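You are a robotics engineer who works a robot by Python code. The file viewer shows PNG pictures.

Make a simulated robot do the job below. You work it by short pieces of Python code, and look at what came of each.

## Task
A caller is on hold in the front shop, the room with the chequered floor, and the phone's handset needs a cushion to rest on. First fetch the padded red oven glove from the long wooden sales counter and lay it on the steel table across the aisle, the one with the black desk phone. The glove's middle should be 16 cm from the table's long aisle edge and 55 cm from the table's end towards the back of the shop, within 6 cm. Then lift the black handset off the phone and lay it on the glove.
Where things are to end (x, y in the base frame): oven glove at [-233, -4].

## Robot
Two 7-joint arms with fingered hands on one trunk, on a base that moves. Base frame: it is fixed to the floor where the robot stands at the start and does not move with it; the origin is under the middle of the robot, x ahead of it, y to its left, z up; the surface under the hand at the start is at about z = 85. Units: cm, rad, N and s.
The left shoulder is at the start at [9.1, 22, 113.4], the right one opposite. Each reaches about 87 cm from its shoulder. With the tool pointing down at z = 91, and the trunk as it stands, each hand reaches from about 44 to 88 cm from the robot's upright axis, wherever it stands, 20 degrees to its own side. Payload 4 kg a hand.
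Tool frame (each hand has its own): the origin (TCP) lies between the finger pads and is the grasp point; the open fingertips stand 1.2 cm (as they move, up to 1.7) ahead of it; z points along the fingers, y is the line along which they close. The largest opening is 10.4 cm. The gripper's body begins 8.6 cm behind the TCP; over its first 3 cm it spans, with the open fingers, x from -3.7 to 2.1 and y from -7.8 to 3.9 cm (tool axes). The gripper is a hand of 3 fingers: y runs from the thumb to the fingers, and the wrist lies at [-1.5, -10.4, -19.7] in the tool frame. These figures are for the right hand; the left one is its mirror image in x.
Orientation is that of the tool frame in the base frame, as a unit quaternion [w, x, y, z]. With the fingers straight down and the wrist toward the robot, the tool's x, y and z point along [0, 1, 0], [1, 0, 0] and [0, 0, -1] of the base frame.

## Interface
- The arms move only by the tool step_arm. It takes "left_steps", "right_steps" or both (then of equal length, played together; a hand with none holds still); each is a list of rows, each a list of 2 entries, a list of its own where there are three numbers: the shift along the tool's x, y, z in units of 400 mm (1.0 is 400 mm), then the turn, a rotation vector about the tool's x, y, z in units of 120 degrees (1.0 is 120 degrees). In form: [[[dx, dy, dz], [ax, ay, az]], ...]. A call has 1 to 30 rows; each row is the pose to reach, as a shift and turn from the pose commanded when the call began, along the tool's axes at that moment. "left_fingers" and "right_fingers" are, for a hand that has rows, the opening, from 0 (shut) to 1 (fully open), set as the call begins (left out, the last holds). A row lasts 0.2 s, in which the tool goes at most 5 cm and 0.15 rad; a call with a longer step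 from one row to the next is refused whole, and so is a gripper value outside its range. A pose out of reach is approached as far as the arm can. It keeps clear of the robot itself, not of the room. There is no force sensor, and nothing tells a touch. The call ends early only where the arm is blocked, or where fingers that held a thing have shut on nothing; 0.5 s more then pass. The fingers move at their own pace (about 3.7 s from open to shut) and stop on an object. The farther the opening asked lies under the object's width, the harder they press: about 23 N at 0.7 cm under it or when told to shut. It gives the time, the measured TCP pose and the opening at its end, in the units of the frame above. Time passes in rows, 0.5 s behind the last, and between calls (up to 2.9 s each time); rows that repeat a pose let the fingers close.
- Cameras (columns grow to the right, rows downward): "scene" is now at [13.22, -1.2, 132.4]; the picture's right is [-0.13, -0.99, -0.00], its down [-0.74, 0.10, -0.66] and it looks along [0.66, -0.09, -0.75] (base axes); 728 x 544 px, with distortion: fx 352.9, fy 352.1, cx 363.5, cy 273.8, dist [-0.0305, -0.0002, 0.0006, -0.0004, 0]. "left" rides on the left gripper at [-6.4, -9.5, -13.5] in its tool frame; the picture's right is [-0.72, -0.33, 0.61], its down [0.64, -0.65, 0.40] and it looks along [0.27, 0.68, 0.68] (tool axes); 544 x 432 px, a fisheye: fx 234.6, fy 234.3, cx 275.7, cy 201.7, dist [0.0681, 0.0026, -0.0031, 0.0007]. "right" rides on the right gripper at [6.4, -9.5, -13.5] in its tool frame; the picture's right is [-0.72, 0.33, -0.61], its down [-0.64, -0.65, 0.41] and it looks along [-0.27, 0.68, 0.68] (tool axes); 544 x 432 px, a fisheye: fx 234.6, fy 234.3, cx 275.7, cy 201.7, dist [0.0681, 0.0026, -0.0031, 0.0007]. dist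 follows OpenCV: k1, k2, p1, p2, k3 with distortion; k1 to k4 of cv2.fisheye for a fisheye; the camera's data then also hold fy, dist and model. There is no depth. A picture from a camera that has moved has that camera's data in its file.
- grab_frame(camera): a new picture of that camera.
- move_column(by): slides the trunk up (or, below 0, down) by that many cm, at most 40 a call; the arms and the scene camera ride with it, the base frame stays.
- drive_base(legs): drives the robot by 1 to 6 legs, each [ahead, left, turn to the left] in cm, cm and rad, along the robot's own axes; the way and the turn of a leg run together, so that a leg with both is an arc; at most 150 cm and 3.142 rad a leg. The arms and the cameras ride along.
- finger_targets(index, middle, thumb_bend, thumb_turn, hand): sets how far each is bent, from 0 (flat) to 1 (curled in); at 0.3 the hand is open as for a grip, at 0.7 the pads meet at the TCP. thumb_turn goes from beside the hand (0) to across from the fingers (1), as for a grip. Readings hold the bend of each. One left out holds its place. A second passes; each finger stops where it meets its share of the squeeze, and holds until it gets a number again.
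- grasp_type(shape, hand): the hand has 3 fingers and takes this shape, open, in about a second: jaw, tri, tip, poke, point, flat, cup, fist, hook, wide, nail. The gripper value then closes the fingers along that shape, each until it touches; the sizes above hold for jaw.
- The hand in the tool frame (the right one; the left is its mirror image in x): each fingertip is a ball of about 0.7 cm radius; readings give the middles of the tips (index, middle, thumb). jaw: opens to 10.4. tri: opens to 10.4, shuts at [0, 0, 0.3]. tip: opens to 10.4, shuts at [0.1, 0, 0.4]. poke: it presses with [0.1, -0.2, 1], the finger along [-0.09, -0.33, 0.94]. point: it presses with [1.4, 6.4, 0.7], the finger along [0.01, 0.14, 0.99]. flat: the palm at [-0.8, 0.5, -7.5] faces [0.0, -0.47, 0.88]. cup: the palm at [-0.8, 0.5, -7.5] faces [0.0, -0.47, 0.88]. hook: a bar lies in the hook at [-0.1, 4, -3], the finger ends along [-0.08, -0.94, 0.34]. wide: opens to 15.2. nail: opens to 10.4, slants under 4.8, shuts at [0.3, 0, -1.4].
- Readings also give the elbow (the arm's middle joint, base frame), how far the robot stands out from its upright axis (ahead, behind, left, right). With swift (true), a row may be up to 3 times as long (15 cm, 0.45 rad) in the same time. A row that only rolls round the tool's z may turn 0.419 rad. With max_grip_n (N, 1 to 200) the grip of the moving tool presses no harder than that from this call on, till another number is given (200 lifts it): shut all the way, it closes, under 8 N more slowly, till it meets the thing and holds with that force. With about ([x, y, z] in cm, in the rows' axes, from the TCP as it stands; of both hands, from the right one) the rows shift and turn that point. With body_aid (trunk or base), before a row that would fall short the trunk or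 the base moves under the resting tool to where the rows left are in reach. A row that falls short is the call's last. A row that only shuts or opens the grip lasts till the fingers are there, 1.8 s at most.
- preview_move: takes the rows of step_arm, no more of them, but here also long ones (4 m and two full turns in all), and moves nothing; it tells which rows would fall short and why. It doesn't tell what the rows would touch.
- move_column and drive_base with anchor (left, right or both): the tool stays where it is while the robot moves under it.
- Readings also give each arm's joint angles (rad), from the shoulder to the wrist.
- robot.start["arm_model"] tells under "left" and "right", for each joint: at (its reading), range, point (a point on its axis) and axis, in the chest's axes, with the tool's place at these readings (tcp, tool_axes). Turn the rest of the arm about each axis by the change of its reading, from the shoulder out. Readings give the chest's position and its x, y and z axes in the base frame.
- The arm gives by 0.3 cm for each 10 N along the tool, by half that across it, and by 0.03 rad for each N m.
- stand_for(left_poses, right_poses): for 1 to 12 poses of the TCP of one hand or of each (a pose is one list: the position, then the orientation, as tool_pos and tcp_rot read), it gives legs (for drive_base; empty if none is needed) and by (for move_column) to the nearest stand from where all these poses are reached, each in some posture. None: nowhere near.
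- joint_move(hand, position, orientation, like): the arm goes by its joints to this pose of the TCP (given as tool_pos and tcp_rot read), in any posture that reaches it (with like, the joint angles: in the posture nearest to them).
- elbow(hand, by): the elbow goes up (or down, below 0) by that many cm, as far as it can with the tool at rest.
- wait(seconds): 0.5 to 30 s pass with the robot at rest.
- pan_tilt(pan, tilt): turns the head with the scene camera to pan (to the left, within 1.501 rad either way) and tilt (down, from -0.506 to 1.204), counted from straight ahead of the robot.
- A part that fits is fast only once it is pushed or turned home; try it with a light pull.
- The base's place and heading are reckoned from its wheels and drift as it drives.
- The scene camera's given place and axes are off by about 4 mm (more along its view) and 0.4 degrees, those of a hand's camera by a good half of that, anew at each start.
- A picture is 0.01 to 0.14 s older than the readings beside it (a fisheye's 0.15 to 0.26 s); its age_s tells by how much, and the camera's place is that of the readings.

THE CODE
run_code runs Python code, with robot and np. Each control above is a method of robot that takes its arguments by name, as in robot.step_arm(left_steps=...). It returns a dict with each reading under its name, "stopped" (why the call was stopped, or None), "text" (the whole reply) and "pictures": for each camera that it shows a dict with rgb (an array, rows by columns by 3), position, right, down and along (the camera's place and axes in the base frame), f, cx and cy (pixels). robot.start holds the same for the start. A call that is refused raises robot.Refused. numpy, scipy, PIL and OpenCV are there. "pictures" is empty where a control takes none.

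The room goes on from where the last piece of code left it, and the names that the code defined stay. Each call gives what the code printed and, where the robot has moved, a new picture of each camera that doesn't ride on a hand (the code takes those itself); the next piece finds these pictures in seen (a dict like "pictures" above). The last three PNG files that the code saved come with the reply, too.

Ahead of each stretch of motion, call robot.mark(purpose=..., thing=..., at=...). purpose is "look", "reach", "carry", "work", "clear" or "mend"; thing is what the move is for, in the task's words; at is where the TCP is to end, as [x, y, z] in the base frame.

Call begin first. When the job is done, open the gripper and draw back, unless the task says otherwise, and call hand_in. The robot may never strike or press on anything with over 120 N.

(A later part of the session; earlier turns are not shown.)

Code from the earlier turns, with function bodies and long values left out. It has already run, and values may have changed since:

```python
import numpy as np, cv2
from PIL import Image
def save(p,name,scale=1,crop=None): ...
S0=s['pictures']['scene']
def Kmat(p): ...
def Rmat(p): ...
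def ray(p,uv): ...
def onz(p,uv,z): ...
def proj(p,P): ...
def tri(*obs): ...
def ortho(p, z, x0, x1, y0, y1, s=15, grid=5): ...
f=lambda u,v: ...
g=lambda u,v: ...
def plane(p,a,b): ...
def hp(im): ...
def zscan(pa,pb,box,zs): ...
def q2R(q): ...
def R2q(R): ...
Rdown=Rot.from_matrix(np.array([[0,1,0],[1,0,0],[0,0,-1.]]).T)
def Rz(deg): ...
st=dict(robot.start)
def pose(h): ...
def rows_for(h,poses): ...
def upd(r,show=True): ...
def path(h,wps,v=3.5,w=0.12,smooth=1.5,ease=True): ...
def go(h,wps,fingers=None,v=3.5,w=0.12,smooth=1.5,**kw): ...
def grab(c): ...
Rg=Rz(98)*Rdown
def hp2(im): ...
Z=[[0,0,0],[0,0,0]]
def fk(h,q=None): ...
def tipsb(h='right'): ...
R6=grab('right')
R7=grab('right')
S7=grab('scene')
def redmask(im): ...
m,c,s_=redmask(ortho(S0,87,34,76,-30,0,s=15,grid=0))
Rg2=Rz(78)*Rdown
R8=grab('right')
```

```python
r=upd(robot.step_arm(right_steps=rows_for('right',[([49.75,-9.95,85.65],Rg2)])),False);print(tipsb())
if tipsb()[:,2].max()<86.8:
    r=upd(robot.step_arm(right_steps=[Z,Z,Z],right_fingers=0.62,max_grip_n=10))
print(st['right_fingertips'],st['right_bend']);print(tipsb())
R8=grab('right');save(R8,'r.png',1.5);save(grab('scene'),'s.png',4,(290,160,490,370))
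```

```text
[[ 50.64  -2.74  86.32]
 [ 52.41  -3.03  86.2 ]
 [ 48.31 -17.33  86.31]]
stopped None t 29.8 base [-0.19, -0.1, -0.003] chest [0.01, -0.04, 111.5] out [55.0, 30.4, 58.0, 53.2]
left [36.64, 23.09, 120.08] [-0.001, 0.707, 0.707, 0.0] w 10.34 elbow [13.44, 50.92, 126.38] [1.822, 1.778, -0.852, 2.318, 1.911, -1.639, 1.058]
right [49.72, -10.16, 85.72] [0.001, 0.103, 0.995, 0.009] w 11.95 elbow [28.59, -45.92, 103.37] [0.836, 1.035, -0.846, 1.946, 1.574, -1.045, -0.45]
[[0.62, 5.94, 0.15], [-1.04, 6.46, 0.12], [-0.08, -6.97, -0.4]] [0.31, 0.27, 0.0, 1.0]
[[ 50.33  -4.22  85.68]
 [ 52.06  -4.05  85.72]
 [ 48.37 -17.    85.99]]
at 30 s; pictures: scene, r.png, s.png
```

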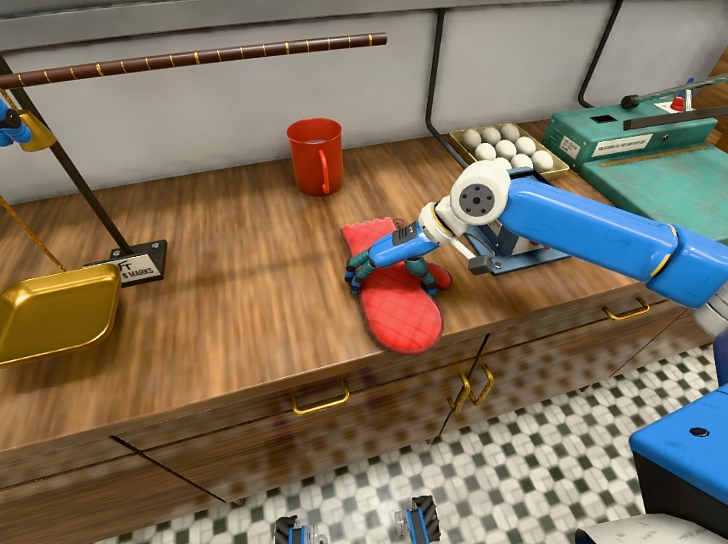

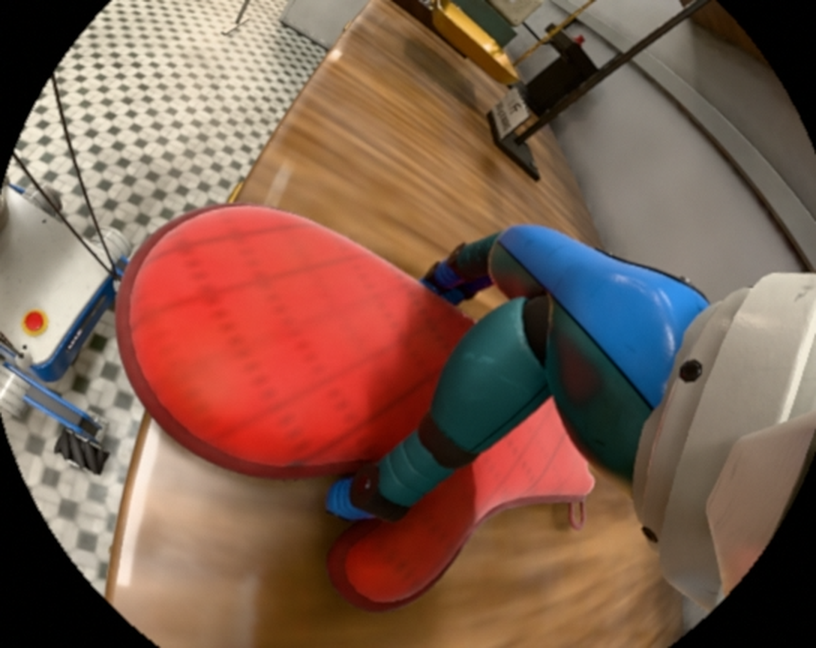

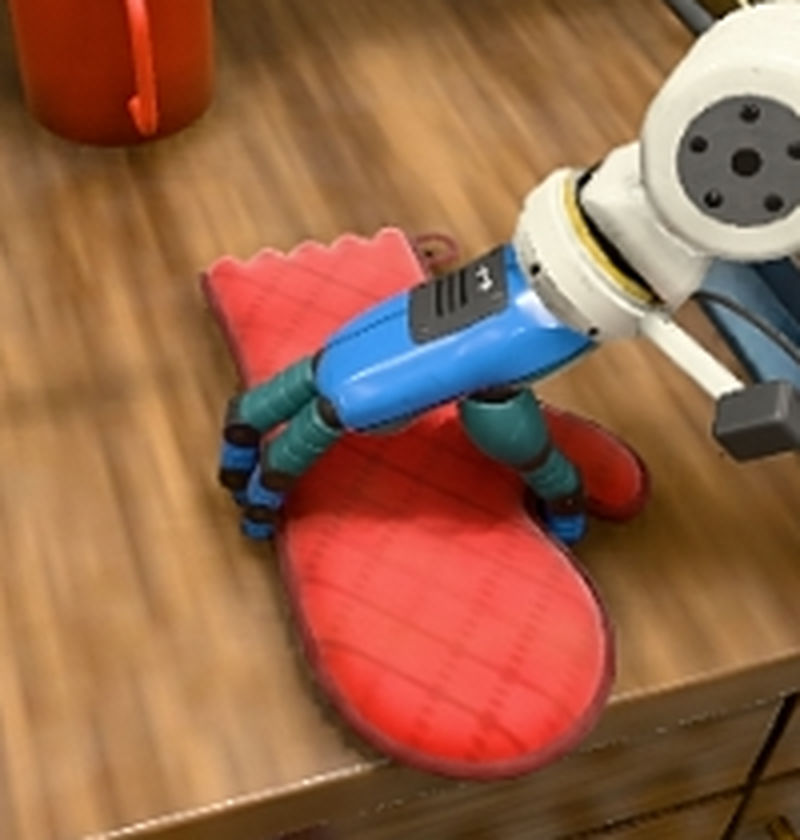

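```python
robot.mark(purpose='carry',thing='red oven glove',at=[-233,-4,90])
r=go('right',[([49.7,-10.1,93],Rg2)],v=1.5)
print(st['right_fingertips'],st['right_bend']);print(tipsb())
R9=grab('right');save(R9,'r.png',1.5);save(grab('scene'),'s.png',4,(290,140,490,350));save(grab('left'),'l.png',4,(370,30,544,220))
```

```text
stopped None t 31.5 base [-0.19, -0.1, -0.003] chest [0.25, 0.11, 111.44] out [55.0, 30.4, 58.1, 53.2]
left [36.89, 23.29, 119.98] [-0.002, 0.707, 0.707, 0.0] w 10.34 elbow [13.33, 50.77, 126.65] [1.824, 1.778, -0.85, 2.32, 1.913, -1.639, 1.058]
right [49.74, -9.82, 92.52] [-0.003, 0.105, 0.995, 0.002] w 10.82 elbow [29.95, -45.75, 106.7] [0.955, 1.075, -0.796, 1.974, 1.672, -1.145, -0.374]
[[0.67, 5.5, 0.38], [-1.12, 5.94, 0.33], [0.02, -6.42, -0.18]] [0.34, 0.3, 0.14, 0.97]
[[ 50.23  -4.3   92.16]
 [ 52.07  -4.24  92.2 ]
 [ 48.38 -16.1   92.68]]
at 32 s; pictures: scene, r.png, s.png, l.png
```

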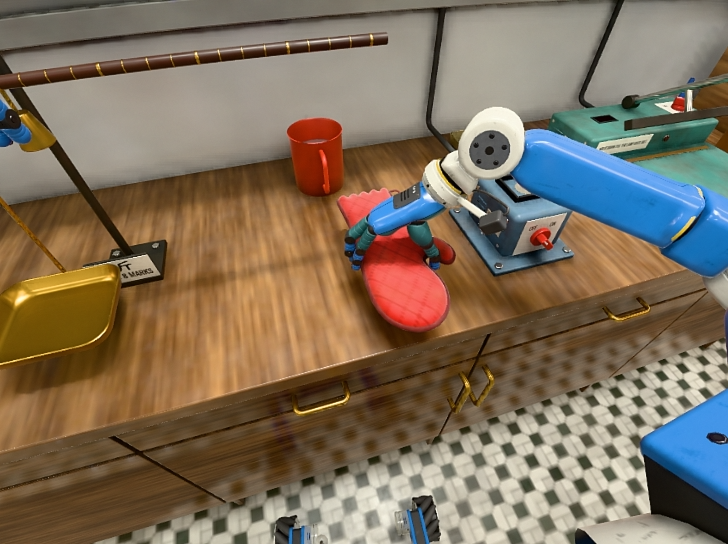

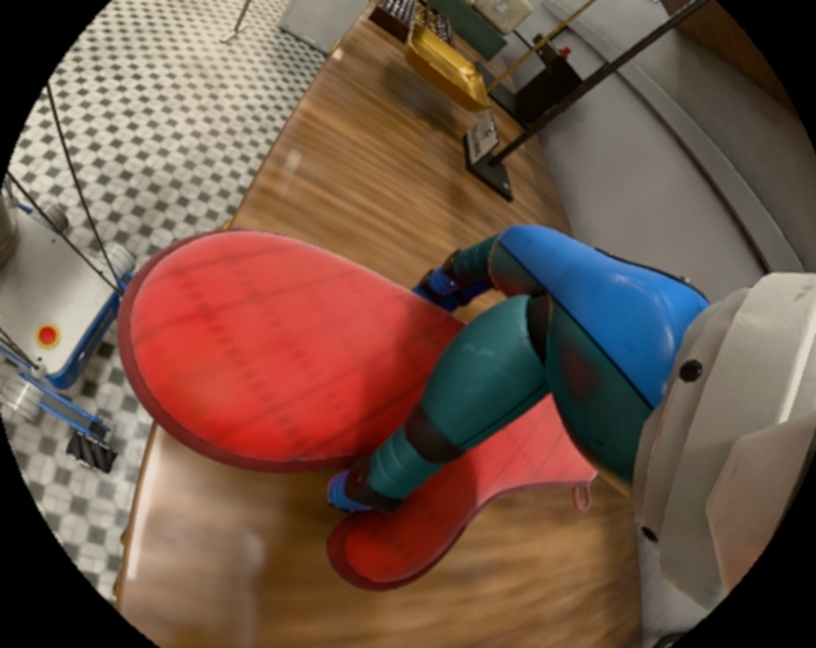

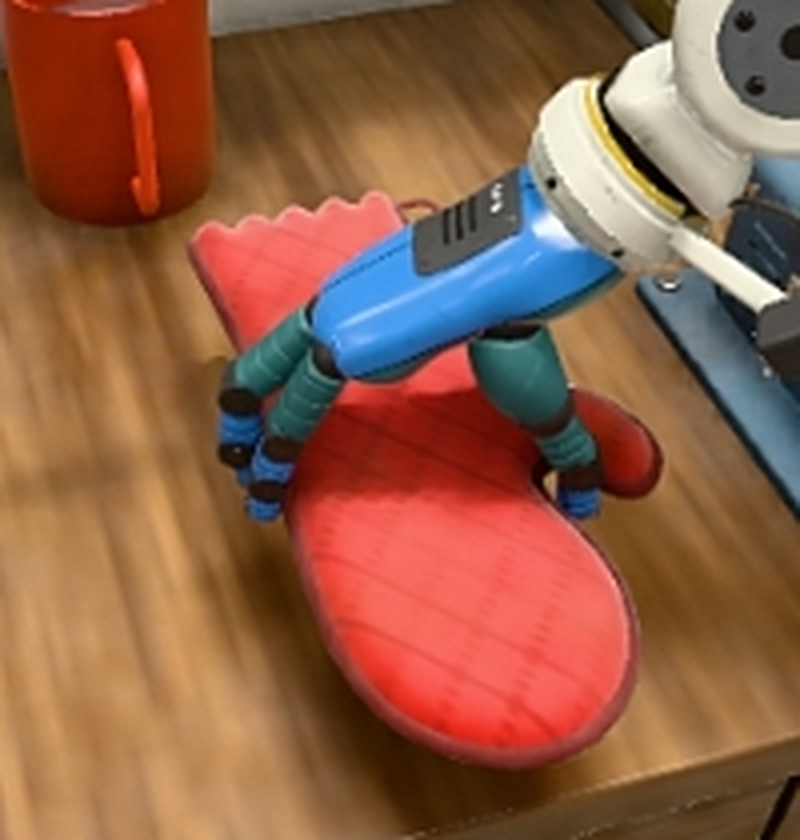

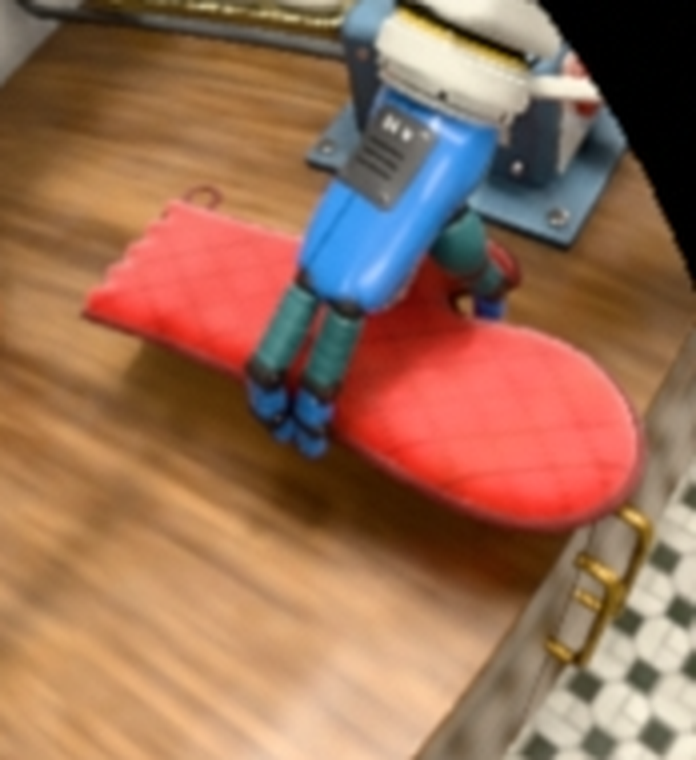

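```python
r=go('right',[([47,-11,103],Rg2)],v=2.5)
robot.mark(purpose='look',thing='aisle to the steel table',at=[47,-11,103])
r=upd(robot.pan_tilt(pan=-1.5,tilt=0.6))
print(st['right_fingertips'],st['right_bend'])
R10=grab('right');save(R10,'r.png',1.5)
```

```text
stopped None t 33.4 base [-0.19, -0.1, -0.003] chest [0.23, 0.08, 111.44] out [51.8, 30.4, 58.0, 54.4]
left [36.87, 23.27, 119.98] [-0.002, 0.707, 0.707, 0.0] w 10.34 elbow [13.33, 50.77, 126.65] [1.824, 1.778, -0.852, 2.32, 1.911, -1.639, 1.058]
right [46.76, -11.03, 102.86] [0.0, 0.105, 0.994, 0.002] w 10.56 elbow [29.25, -46.87, 111.87] [1.079, 1.173, -0.653, 2.049, 1.848, -1.283, -0.267]
stopped None t 35.3 base [-0.19, -0.1, -0.003] chest [0.24, 0.08, 111.44] out [51.8, 30.4, 58.0, 54.4]
left [36.88, 23.26, 119.97] [-0.002, 0.707, 0.707, 0.0] w 10.34 elbow [13.33, 50.77, 126.65] [1.822, 1.778, -0.852, 2.32, 1.911, -1.639, 1.058]
right [46.84, -11.08, 102.75] [0.002, 0.105, 0.994, 0.0] w 10.54 elbow [29.15, -46.92, 112.13] [1.079, 1.176, -0.651, 2.053, 1.845, -1.283, -0.269]
[[0.62, 4.83, 0.6], [-1.13, 5.62, 0.43], [0.07, -6.03, -0.02]] [0.36, 0.32, 0.38, 0.97]
at 35 s; pictures: scene, r.png
```

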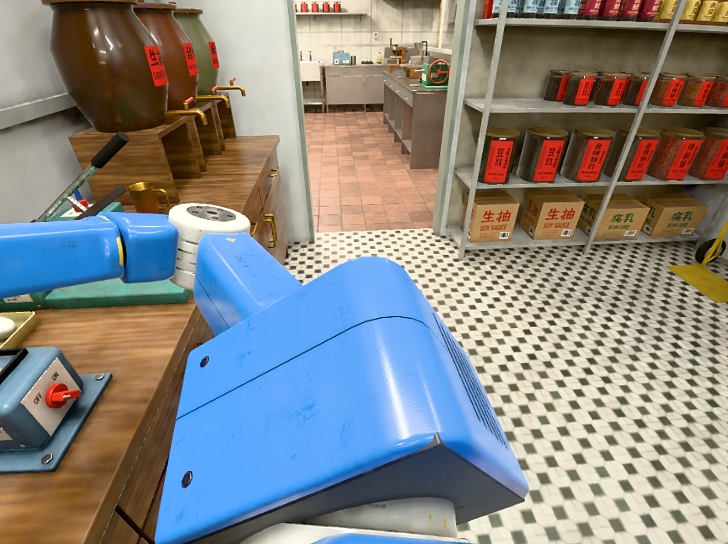

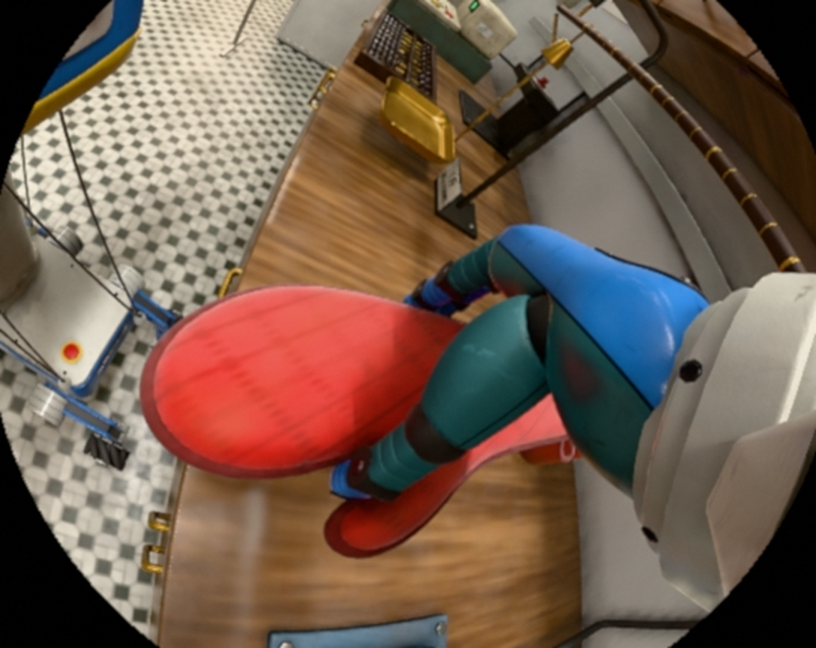

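```python
L10=grab('left');save(L10,'l.png',4,(370,10,544,200))
def undist(p,look,up,f=500,W=800,H=600):
    z=np.array(look,float)-p['position'];z/=np.linalg.norm(z);x=np.cross(z,up);x/=np.linalg.norm(x);y=np.cross(z,x)
    U,V=np.meshgrid(np.arange(W)-W/2,np.arange(H)-H/2)
    P=p['position']+(U.ravel()[:,None]*x+V.ravel()[:,None]*y)/f+z
    uv=proj(p,P).astype(np.float32)
    return dict(rgb=cv2.remap(p['rgb'],uv[:,0].reshape(H,W),uv[:,1].reshape(H,W),cv2.INTER_CUBIC),position=p['position'],right=x,down=y,along=z,f=f,fy=f,cx=W/2,cy=H/2,dist=np.zeros(5),model='radial')
Image.fromarray(np.hstack([p['rgb'][120:420,60:420] for p in(R8,R9,R10)])).resize((1620,450),Image.LANCZOS).save('o.png')
u=undist(R10,pose('right')[0],[0,0,1],f=450);save(u,'r.png')
```

```text
at 35 s; pictures: l.png, o.png, r.png
```

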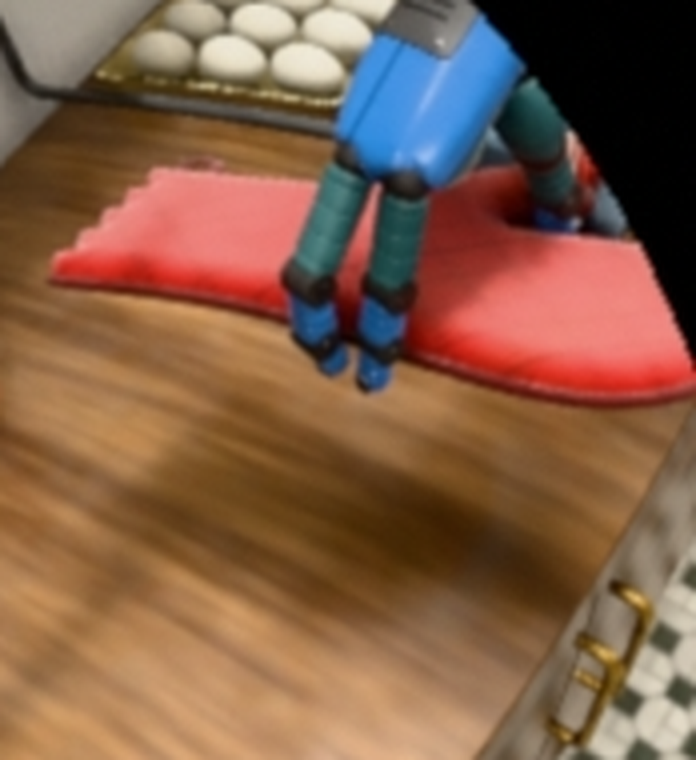

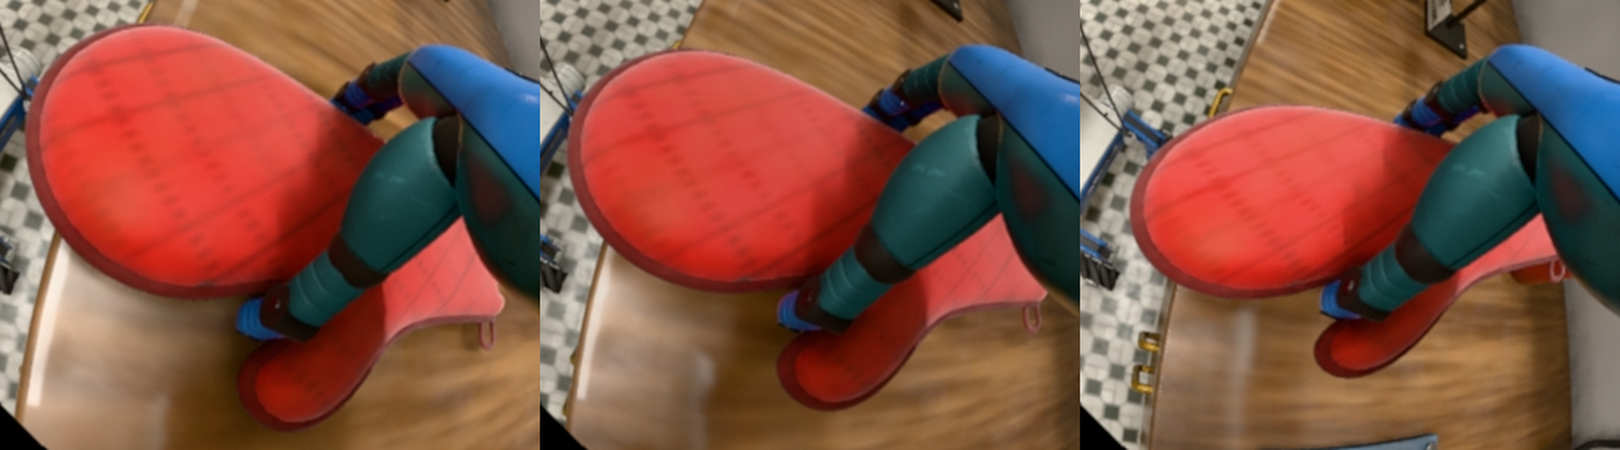

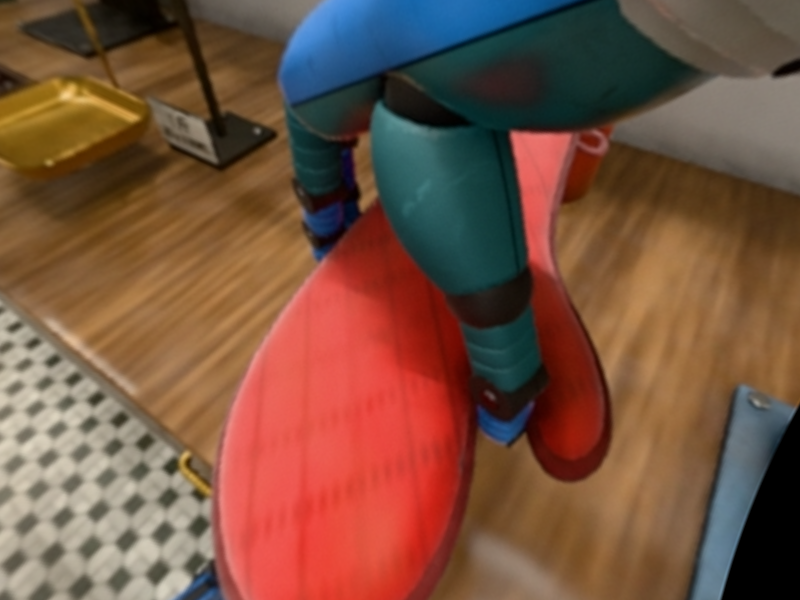

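```python
print('loop',tri((L10,(370+201/4-.4,10+163/4-.4)),(R10,g(568,451))))
print('tcp',pose('right')[0],tipsb())
for z in (102,103,104,105): print(z,onz(L10,(370+52/4-.4,10+278/4-.4),z).round(1),onz(L10,(370+420/4-.4,10+356/4-.4),z).round(1),onz(L10,(370+600/4-.4,10+403/4-.4),z).round(1))
Image.fromarray(np.hstack([ortho(p_,103.8,28,68,-26,2,s=18) for p_ in(L10,R10)])).save('o.png')
```

```text
loop (array([ 60.64, -11.81, 104.32]), [1.2, 2.3])
tcp [ 46.84 -11.08 102.75] [[ 47.25  -6.23 102.15]
 [ 49.12  -5.82 102.33]
 [ 45.51 -16.96 102.77]]
102 [ 64.6  -3.6 102. ] [ 46.4  -8.6 102. ] [ 39.5 -10.9 102. ]
103 [ 63.4  -2.9 103. ] [ 45.8  -7.8 103. ] [ 39.1 -10.1 103. ]
104 [ 62.2  -2.3 104. ] [ 45.2  -7.  104. ] [ 38.7  -9.2 104. ]
105 [ 61.   -1.6 105. ] [ 44.6  -6.2 105. ] [ 38.3  -8.3 105. ]
at 35 s; pictures: o.png
```

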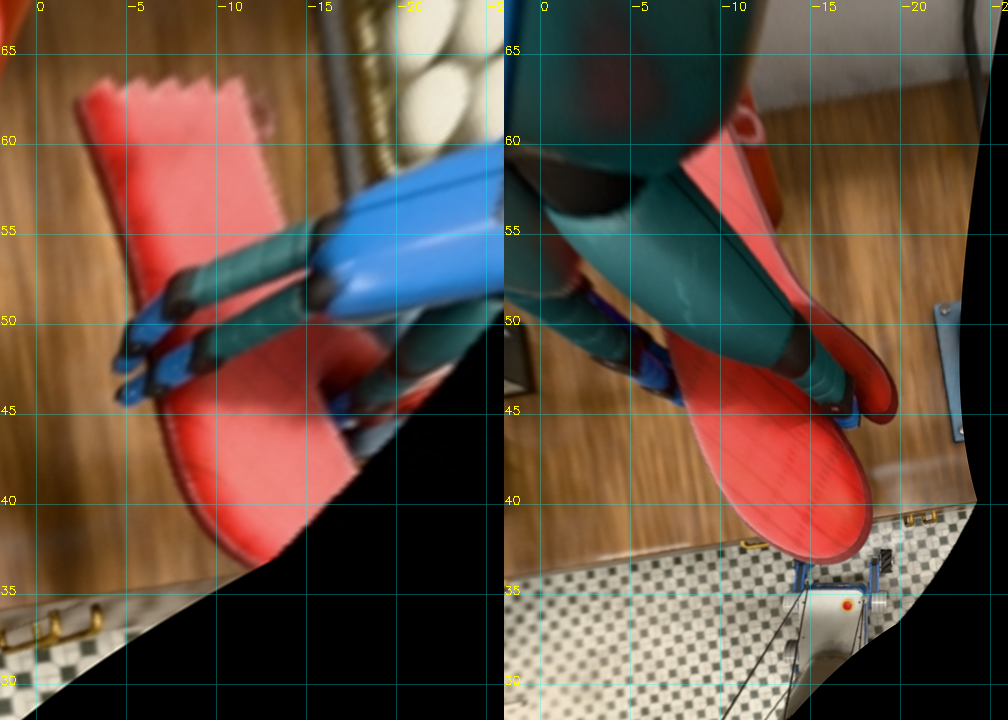

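```python
S10=grab('scene')
Image.fromarray(np.hstack([ortho(p_,0,-250,60,-150,150,s=1.8,grid=50) for p_ in(L10,R10,S10)])).save('o.png')
```

```text
at 35 s; pictures: o.png
```

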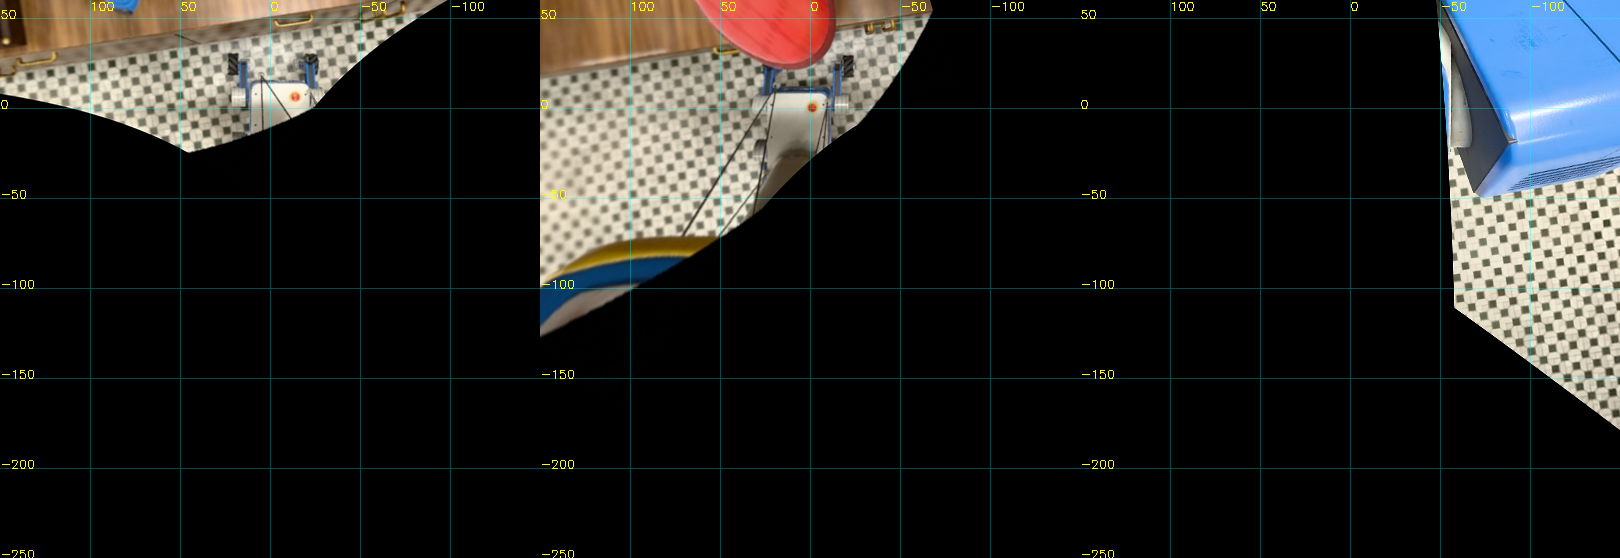

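```python
robot.mark(purpose='carry',thing='red oven glove',at=[-233,-4,90])
r=upd(robot.drive_base(legs=[[-40,0,0],[0,0,-3.0]]))
r=upd(robot.pan_tilt(pan=0,tilt=0.5),False)
print(st['right_fingertips'],st['right_bend'])
R11=grab('right');save(R11,'r.png',1.5);S11=grab('scene')
```

```text
stopped None t 44.6 base [-39.56, -0.44, -2.984] chest [-39.78, -0.34, 111.48] out [51.8, 33.1, 58.0, 54.5]
left [-72.36, -28.95, 119.97] [-0.001, 0.76, -0.65, 0.002] w 10.34 elbow [-45.06, -52.96, 126.67] [1.824, 1.778, -0.852, 2.32, 1.911, -1.639, 1.058]
right [-87.53, 3.43, 102.84] [0.001, 1.0, -0.027, -0.003] w 10.42 elbow [-75.32, 41.61, 111.29] [1.079, 1.176, -0.651, 2.053, 1.845, -1.283, -0.269]
[[0.56, 4.55, 0.63], [-1.07, 5.44, 0.48], [-0.02, -5.93, 0.06]] [0.37, 0.34, 0.38, 0.98]
at 47 s; pictures: scene, r.png
```

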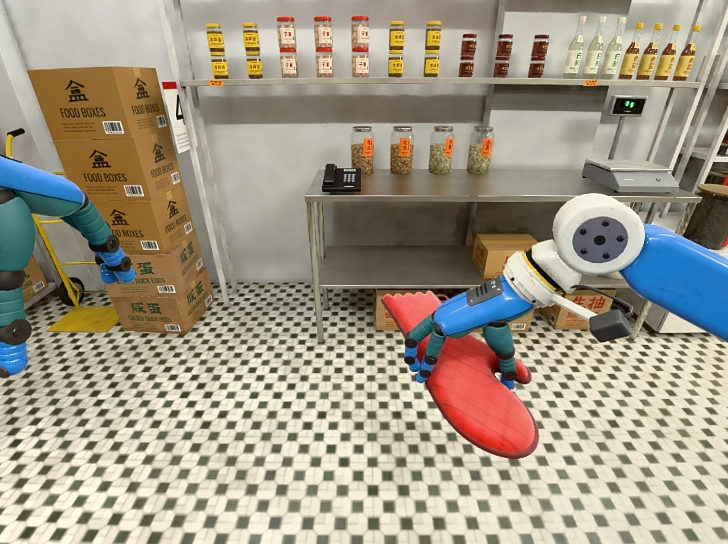

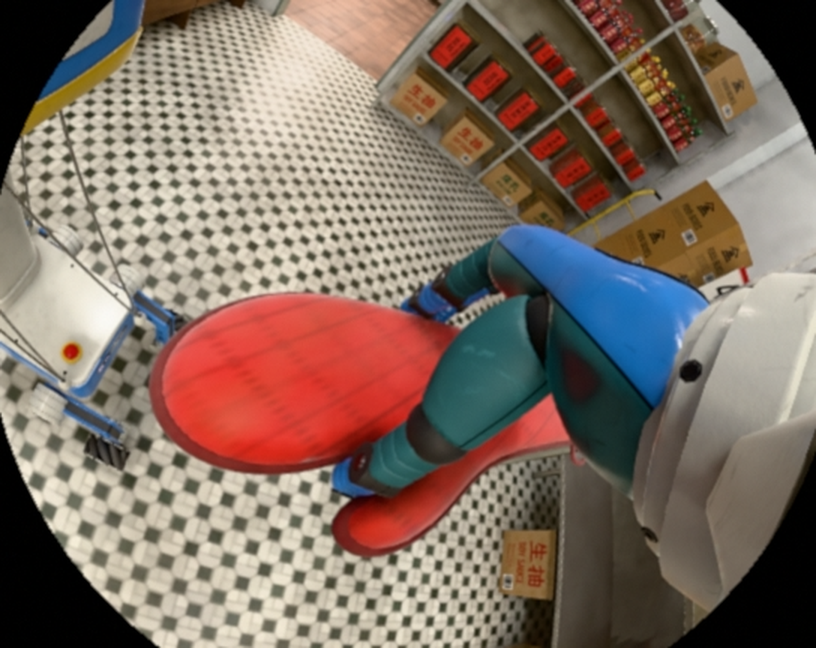

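```python
save(S11,'s.png',5,(290,115,510,215))
leg=onz(S11,(320,342),0);print('leg',leg)
for z in (80,82,85,88,90): print(z,onz(S11,(305,196.5),z).round(1),onz(S11,(560,196.5),z).round(1),onz(S11,(700,197),z).round(1),'phone',onz(S11,(342,192),z).round(1),'jar',onz(S11,(402,175),z).round(1))
print(proj(S11,[[-233,-4,85]]))
```

```text
leg [-211.12290433  -53.37951942    0.        ]
80 [-236.2  -63.8   80. ] [-259.8   75.9   80. ] [-275.5  158.8   80. ] phone [-248.   -45.6   80. ] jar [-295.5  -14.3   80. ]
82 [-229.6  -61.6   82. ] [-252.4   73.    82. ] [-267.5  153.    82. ] phone [-241.  -44.   82.] jar [-286.8  -13.9   82. ]
85 [-219.7  -58.3   85. ] [-241.2   68.8   85. ] [-255.5  144.2   85. ] phone [-230.5  -41.7   85. ] jar [-273.7  -13.3   85. ]
88 [-209.8  -55.    88. ] [-230.1   64.5   88. ] [-243.5  135.5   88. ] phone [-220.   -39.4   88. ] jar [-260.6  -12.6   88. ]
90 [-203.3  -52.7   90. ] [-222.6   61.7   90. ] [-235.5  129.6   90. ] phone [-213.   -37.8   90. ] jar [-251.9  -12.2   90. ]
[[415.42960796 193.92089986]]
at 47 s; pictures: s.png
```

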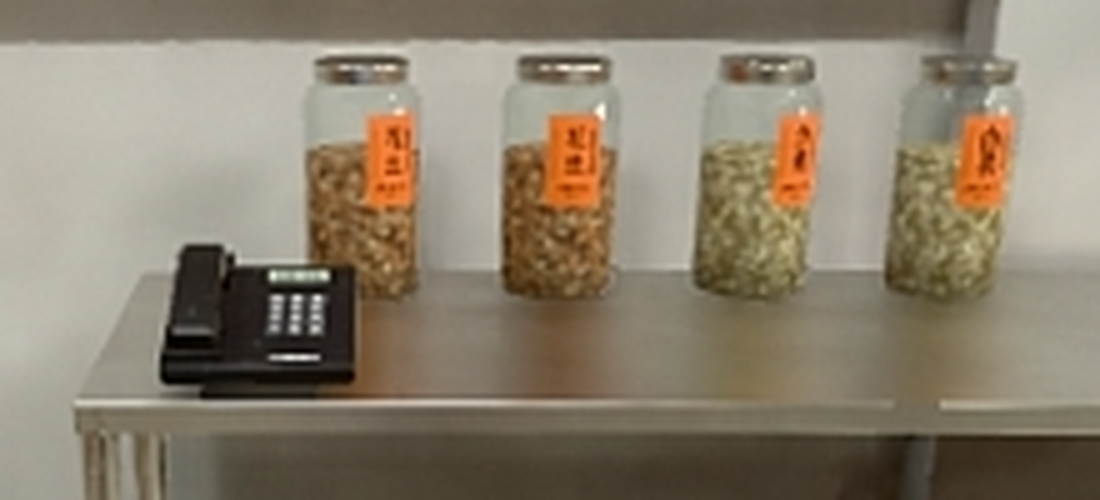

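```python
r=upd(robot.drive_base(legs=[[132,-11,0]]))
r=upd(robot.pan_tilt(pan=0.1,tilt=0.78),False)
print(st['right_fingertips'],st['right_bend'])
R12=grab('right');save(R12,'r.png',1.5);S12=grab('scene');L12=grab('left');save(L12,'l.png',1.5)
```

```text
stopped None t 53.4 base [-170.87, -12.53, -2.921] chest [-171.22, -12.75, 111.61] out [51.7, 33.3, 58.1, 54.4]
left [-201.81, -43.06, 120.09] [0.0, 0.78, -0.626, 0.001] w 10.34 elbow [-173.08, -65.23, 126.58] [1.824, 1.78, -0.85, 2.32, 1.913, -1.639, 1.058]
right [-218.89, -11.72, 102.91] [0.001, 1.0, 0.004, -0.003] w 10.46 elbow [-209.86, 26.8, 112.07] [1.079, 1.176, -0.651, 2.054, 1.845, -1.283, -0.269]
[[0.63, 4.65, 0.61], [-1.17, 5.4, 0.46], [0.0, -5.79, 0.15]] [0.38, 0.33, 0.38, 0.98]
at 55 s; pictures: scene, r.png, l.png
```

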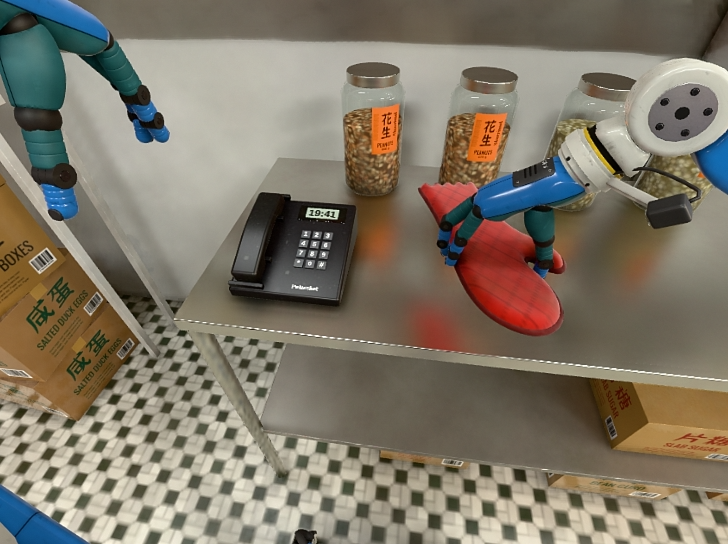

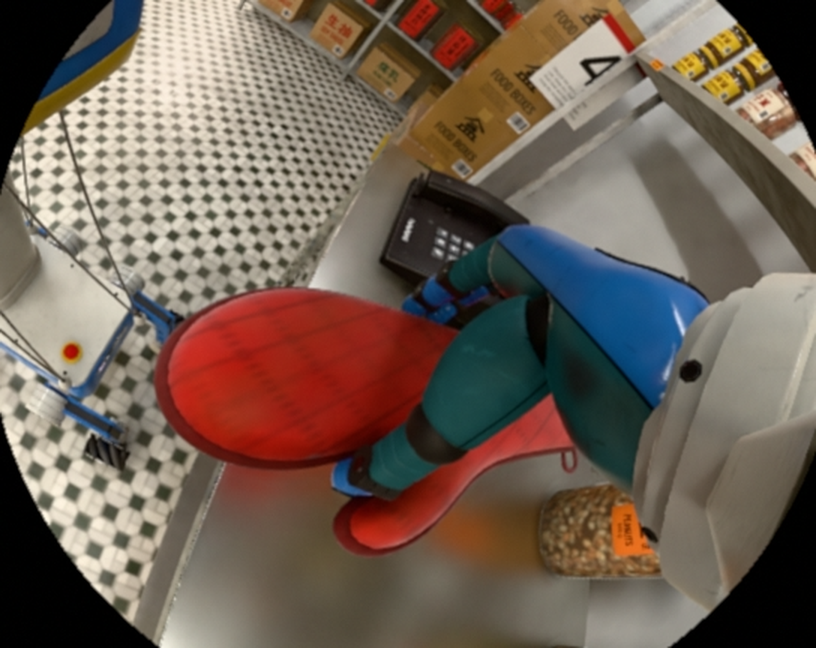

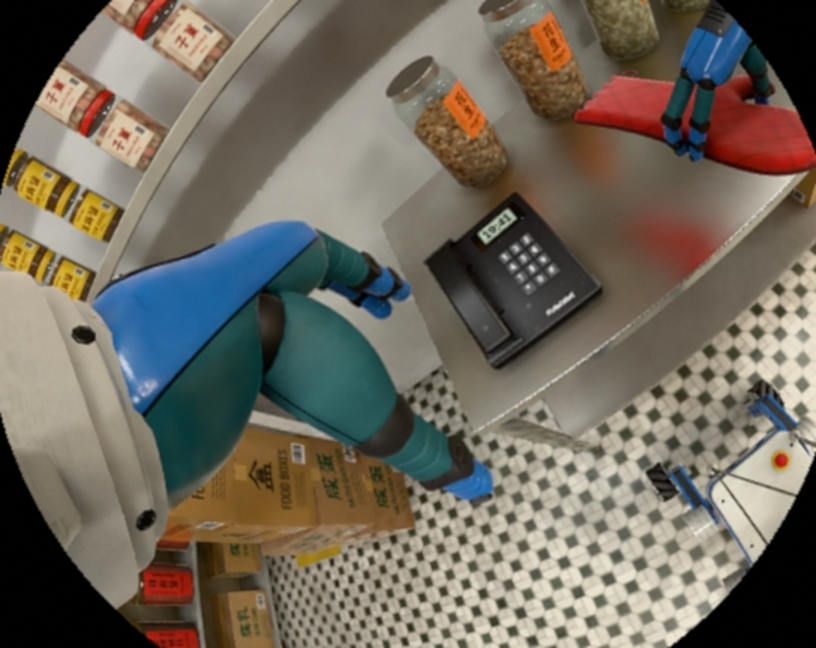

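```python
save(S12,'s.png',5,(160,145,380,345));save(L12,'l.png',5,(240,110,420,300));save(R12,'r.png',6,(200,70,370,220))
```

```text
at 55 s; pictures: s.png, l.png, r.png
```

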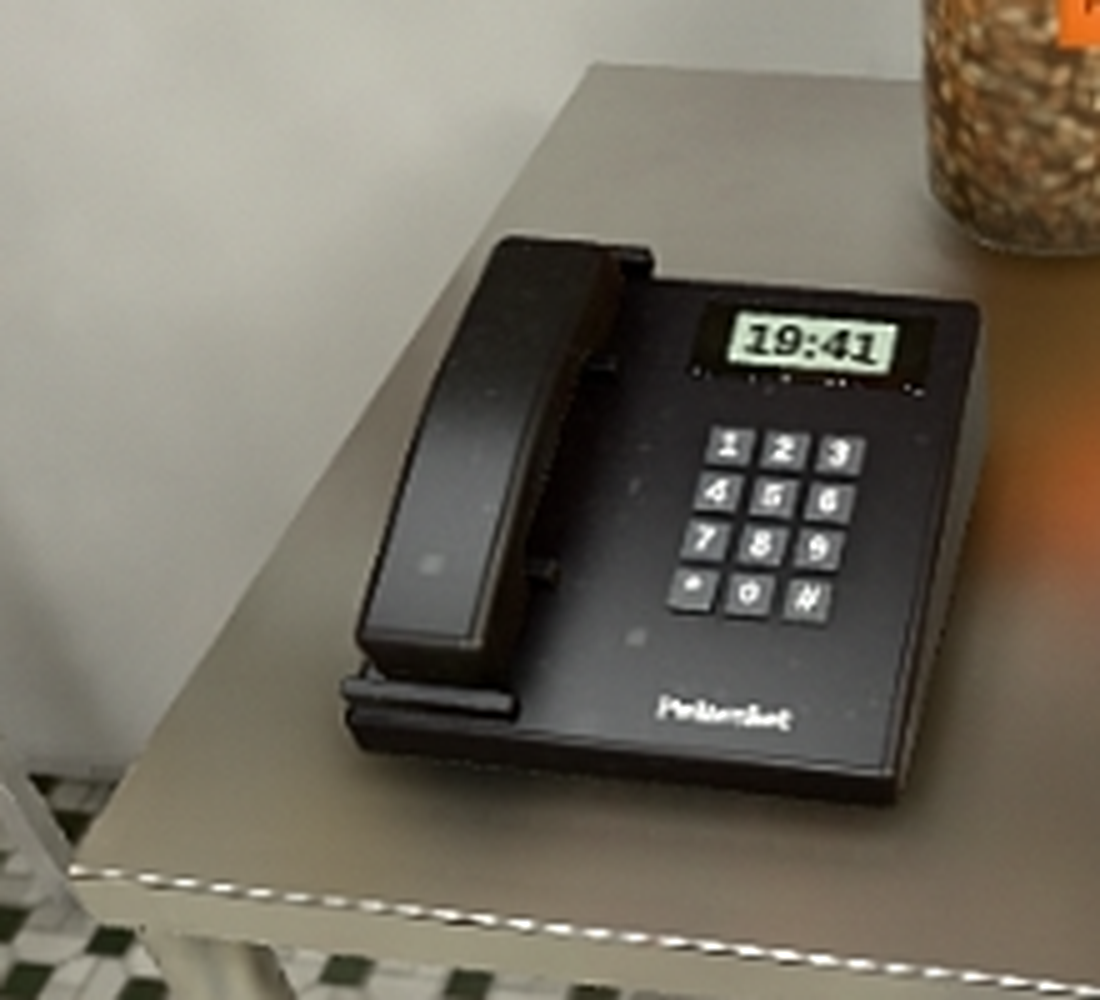

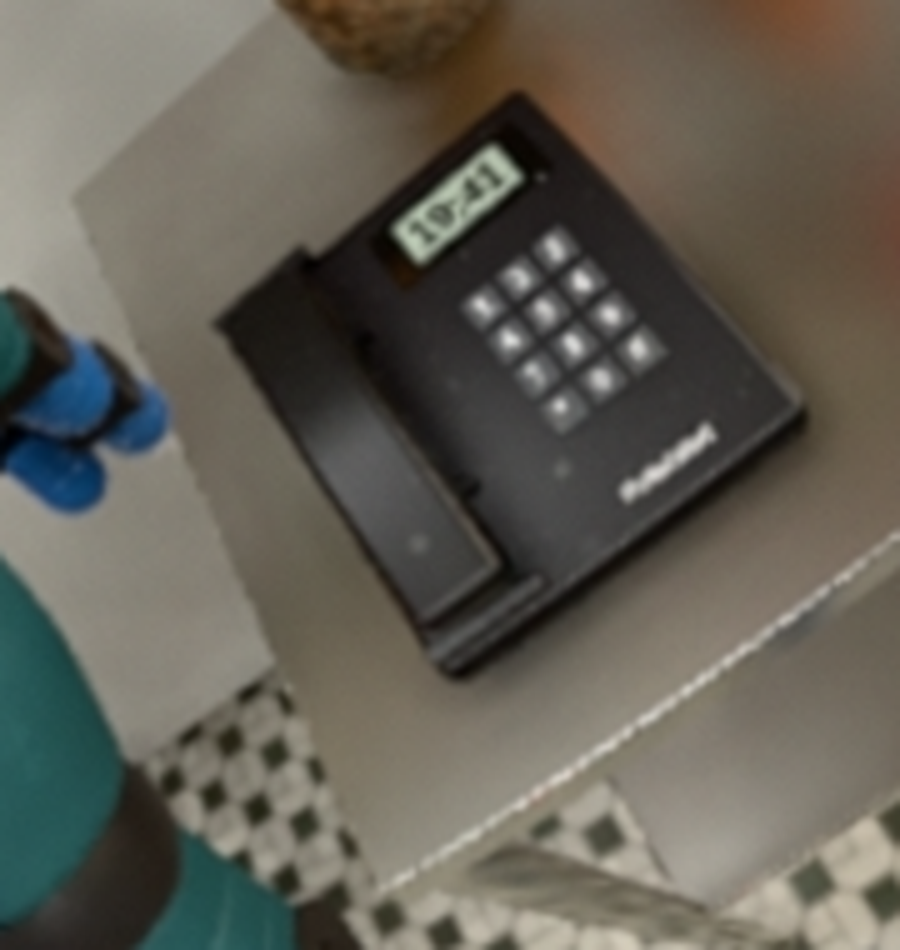

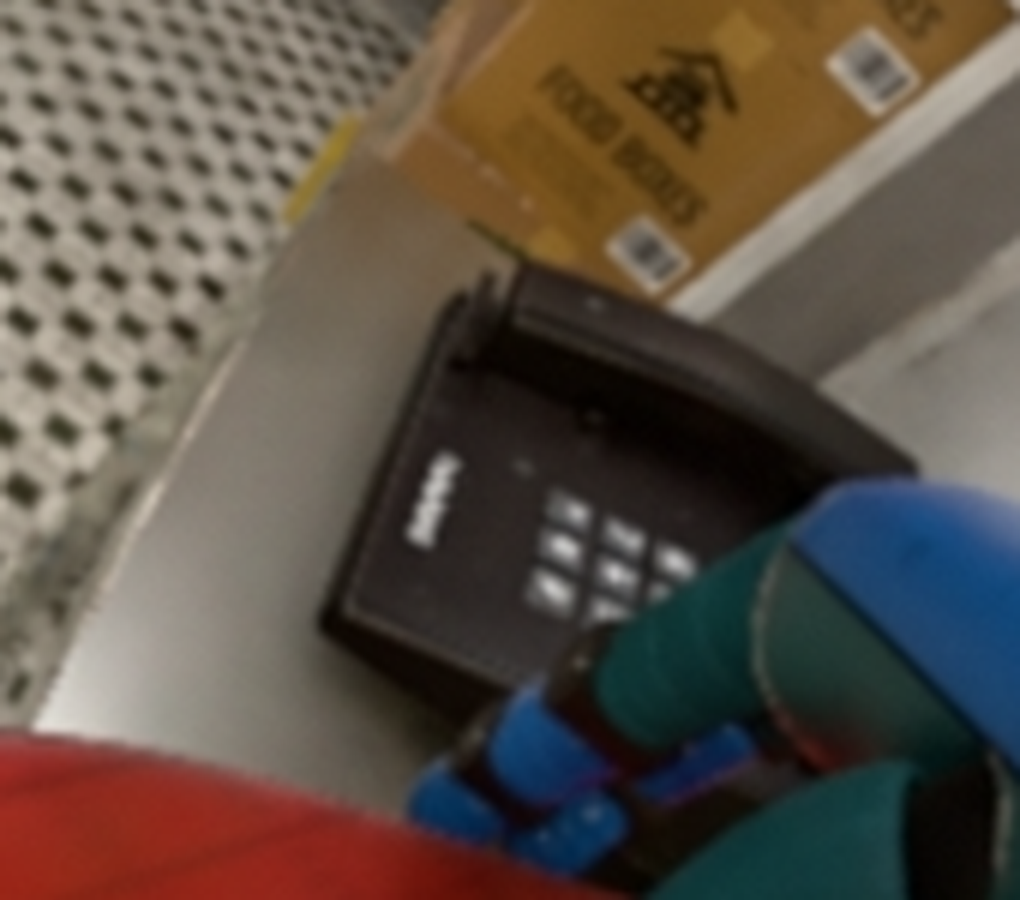

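```python
def cr(p,x0,y0,s): return lambda u,v:(p,(x0+(u+.5)/s-.5,y0+(v+.5)/s-.5))
s_=cr(S12,160,145,5);l_=cr(L12,240,110,5);r_=cr(R12,200,70,6)
obs={'corner':[s_(68,871),l_(380,892),r_(360,145)],'back corner':[s_(592,63),l_(72,200)],
'phone FR top':[s_(893,775),l_(803,402),r_(345,607)],'phone FR bottom':[s_(895,806),l_(805,425),r_(320,628)],
'spot':[s_(636,636),l_(562,468),r_(523,466)],'hs spot':[s_(431,563),l_(419,543),r_(595,303)],
'hash':[s_(808,598),l_(639,347),r_(548,587)],'star':[s_(693,586),l_(562,407),r_(576,511)],
'hs near R':[s_(480,645),l_(499,570),r_(514,322)],'hs near L':[s_(358,637),l_(424,620),r_(525,262)],
'hs far L':[s_(503,238),l_(224,318),r_(915,465)],'hs far R':[s_(606,244),l_(290,265)],'phone BR':[s_(978,303),l_(520,92)]}
PT={}
for k,o in obs.items():
    PT[k]=tri(*o)[0];print(k,tri(*o), 'LR',tri(*o[1:]) if len(o)==3 else '')
for z in (87.5,88,88.5):
  print(z,[onz(*a,z).round(1)[:2] for a in(s_(68,871),s_(1090,991),(S12,(700,376)),s_(592,63))],[onz(*a,z).round(1)[:2] for a in(l_(380,892),l_(895,538),l_(72,200))],[onz(*a,z).round(1)[:2] for a in(r_(190,435),r_(35,725),(R12,g(160,640)))])
```

```text
corner (array([-207.5 ,  -56.96,   87.27]), [3.1, 1.8, 2.3]) LR (array([-207.32,  -57.37,   86.89]), [1.8, 1.6])
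back corner (array([-264.11,  -67.55,   86.98]), [0.7, 0.5]) LR 
phone FR top (array([-217.98,  -31.96,   89.67]), [2.4, 1.5, 2.2]) LR (array([-217.91,  -32.18,   89.41]), [1.2, 1.4])
phone FR bottom (array([-217.98,  -32.17,   88.08]), [3.2, 2.0, 1.7]) LR (array([-217.89,  -32.52,   87.76]), [0.8, 1.0])
spot (array([-220.02,  -41.97,   90.95]), [2.5, 1.6, 2.6]) LR (array([-219.94,  -42.21,   90.67]), [1.7, 1.8])
hs spot (array([-218.22,  -47.98,   94.15]), [2.7, 1.7, 2.6]) LR (array([-218.12,  -48.28,   93.88]), [1.9, 1.8])
hash (array([-222.56,  -36.65,   91.97]), [2.5, 1.9, 3.5]) LR (array([-222.49,  -36.88,   91.69]), [2.2, 2.5])
star (array([-222.06,  -40.72,   91.9 ]), [2.4, 1.6, 2.4]) LR (array([-222.  ,  -40.98,   91.67]), [1.6, 1.7])
hs near R (array([-216.53,  -45.67,   92.51]), [3.6, 1.8, 2.3]) LR (array([-216.39,  -46.04,   92.13]), [1.2, 1.2])
hs near L (array([-215.61,  -49.36,   92.72]), [2.5, 1.8, 3.1]) LR (array([-215.51,  -49.58,   92.45]), [2.4, 2.2])
hs far L (array([-231.61,  -52.17,   97.63]), [2.4, 2.0, 3.4]) LR (array([-231.57,  -52.43,   97.39]), [2.5, 2.6])
hs far R (array([-233.26,  -48.65,   97.29]), [0.9, 0.7]) LR 
phone BR (array([-237.5 ,  -35.55,   94.58]), [1.3, 1.0]) LR 
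87.5 [array([-207.9,  -56.7]), array([-213.8,  -23.7]), array([-222.5,   22.5]), array([-263.6,  -67. ])] [array([-207.5,  -57.3]), array([-211.9,  -31.7]), array([-263. ,  -67.2])] [array([-211. ,  -35.1]), array([-213.3,  -23.1]), array([-219. ,    8.3])]
88 [array([-207.6,  -56.2]), array([-213.5,  -23.7]), array([-222.1,   22.1]), array([-262.7,  -66.5])] [array([-207.4,  -57. ]), array([-211.7,  -31.7]), array([-262.3,  -66.8])] [array([-211. ,  -34.5]), array([-213.3,  -22.8]), array([-218.9,    8.1])]
88.5 [array([-207.3,  -55.8]), array([-213.1,  -23.6]), array([-221.7,   21.7]), array([-261.8,  -65.9])] [array([-207.2,  -56.8]), array([-211.5,  -31.7]), array([-261.5,  -66.5])] [array([-211.1,  -33.9]), array([-213.3,  -22.4]), array([-218.8,    7.9])]
at 55 s; pictures: none, as the robot has not moved
```

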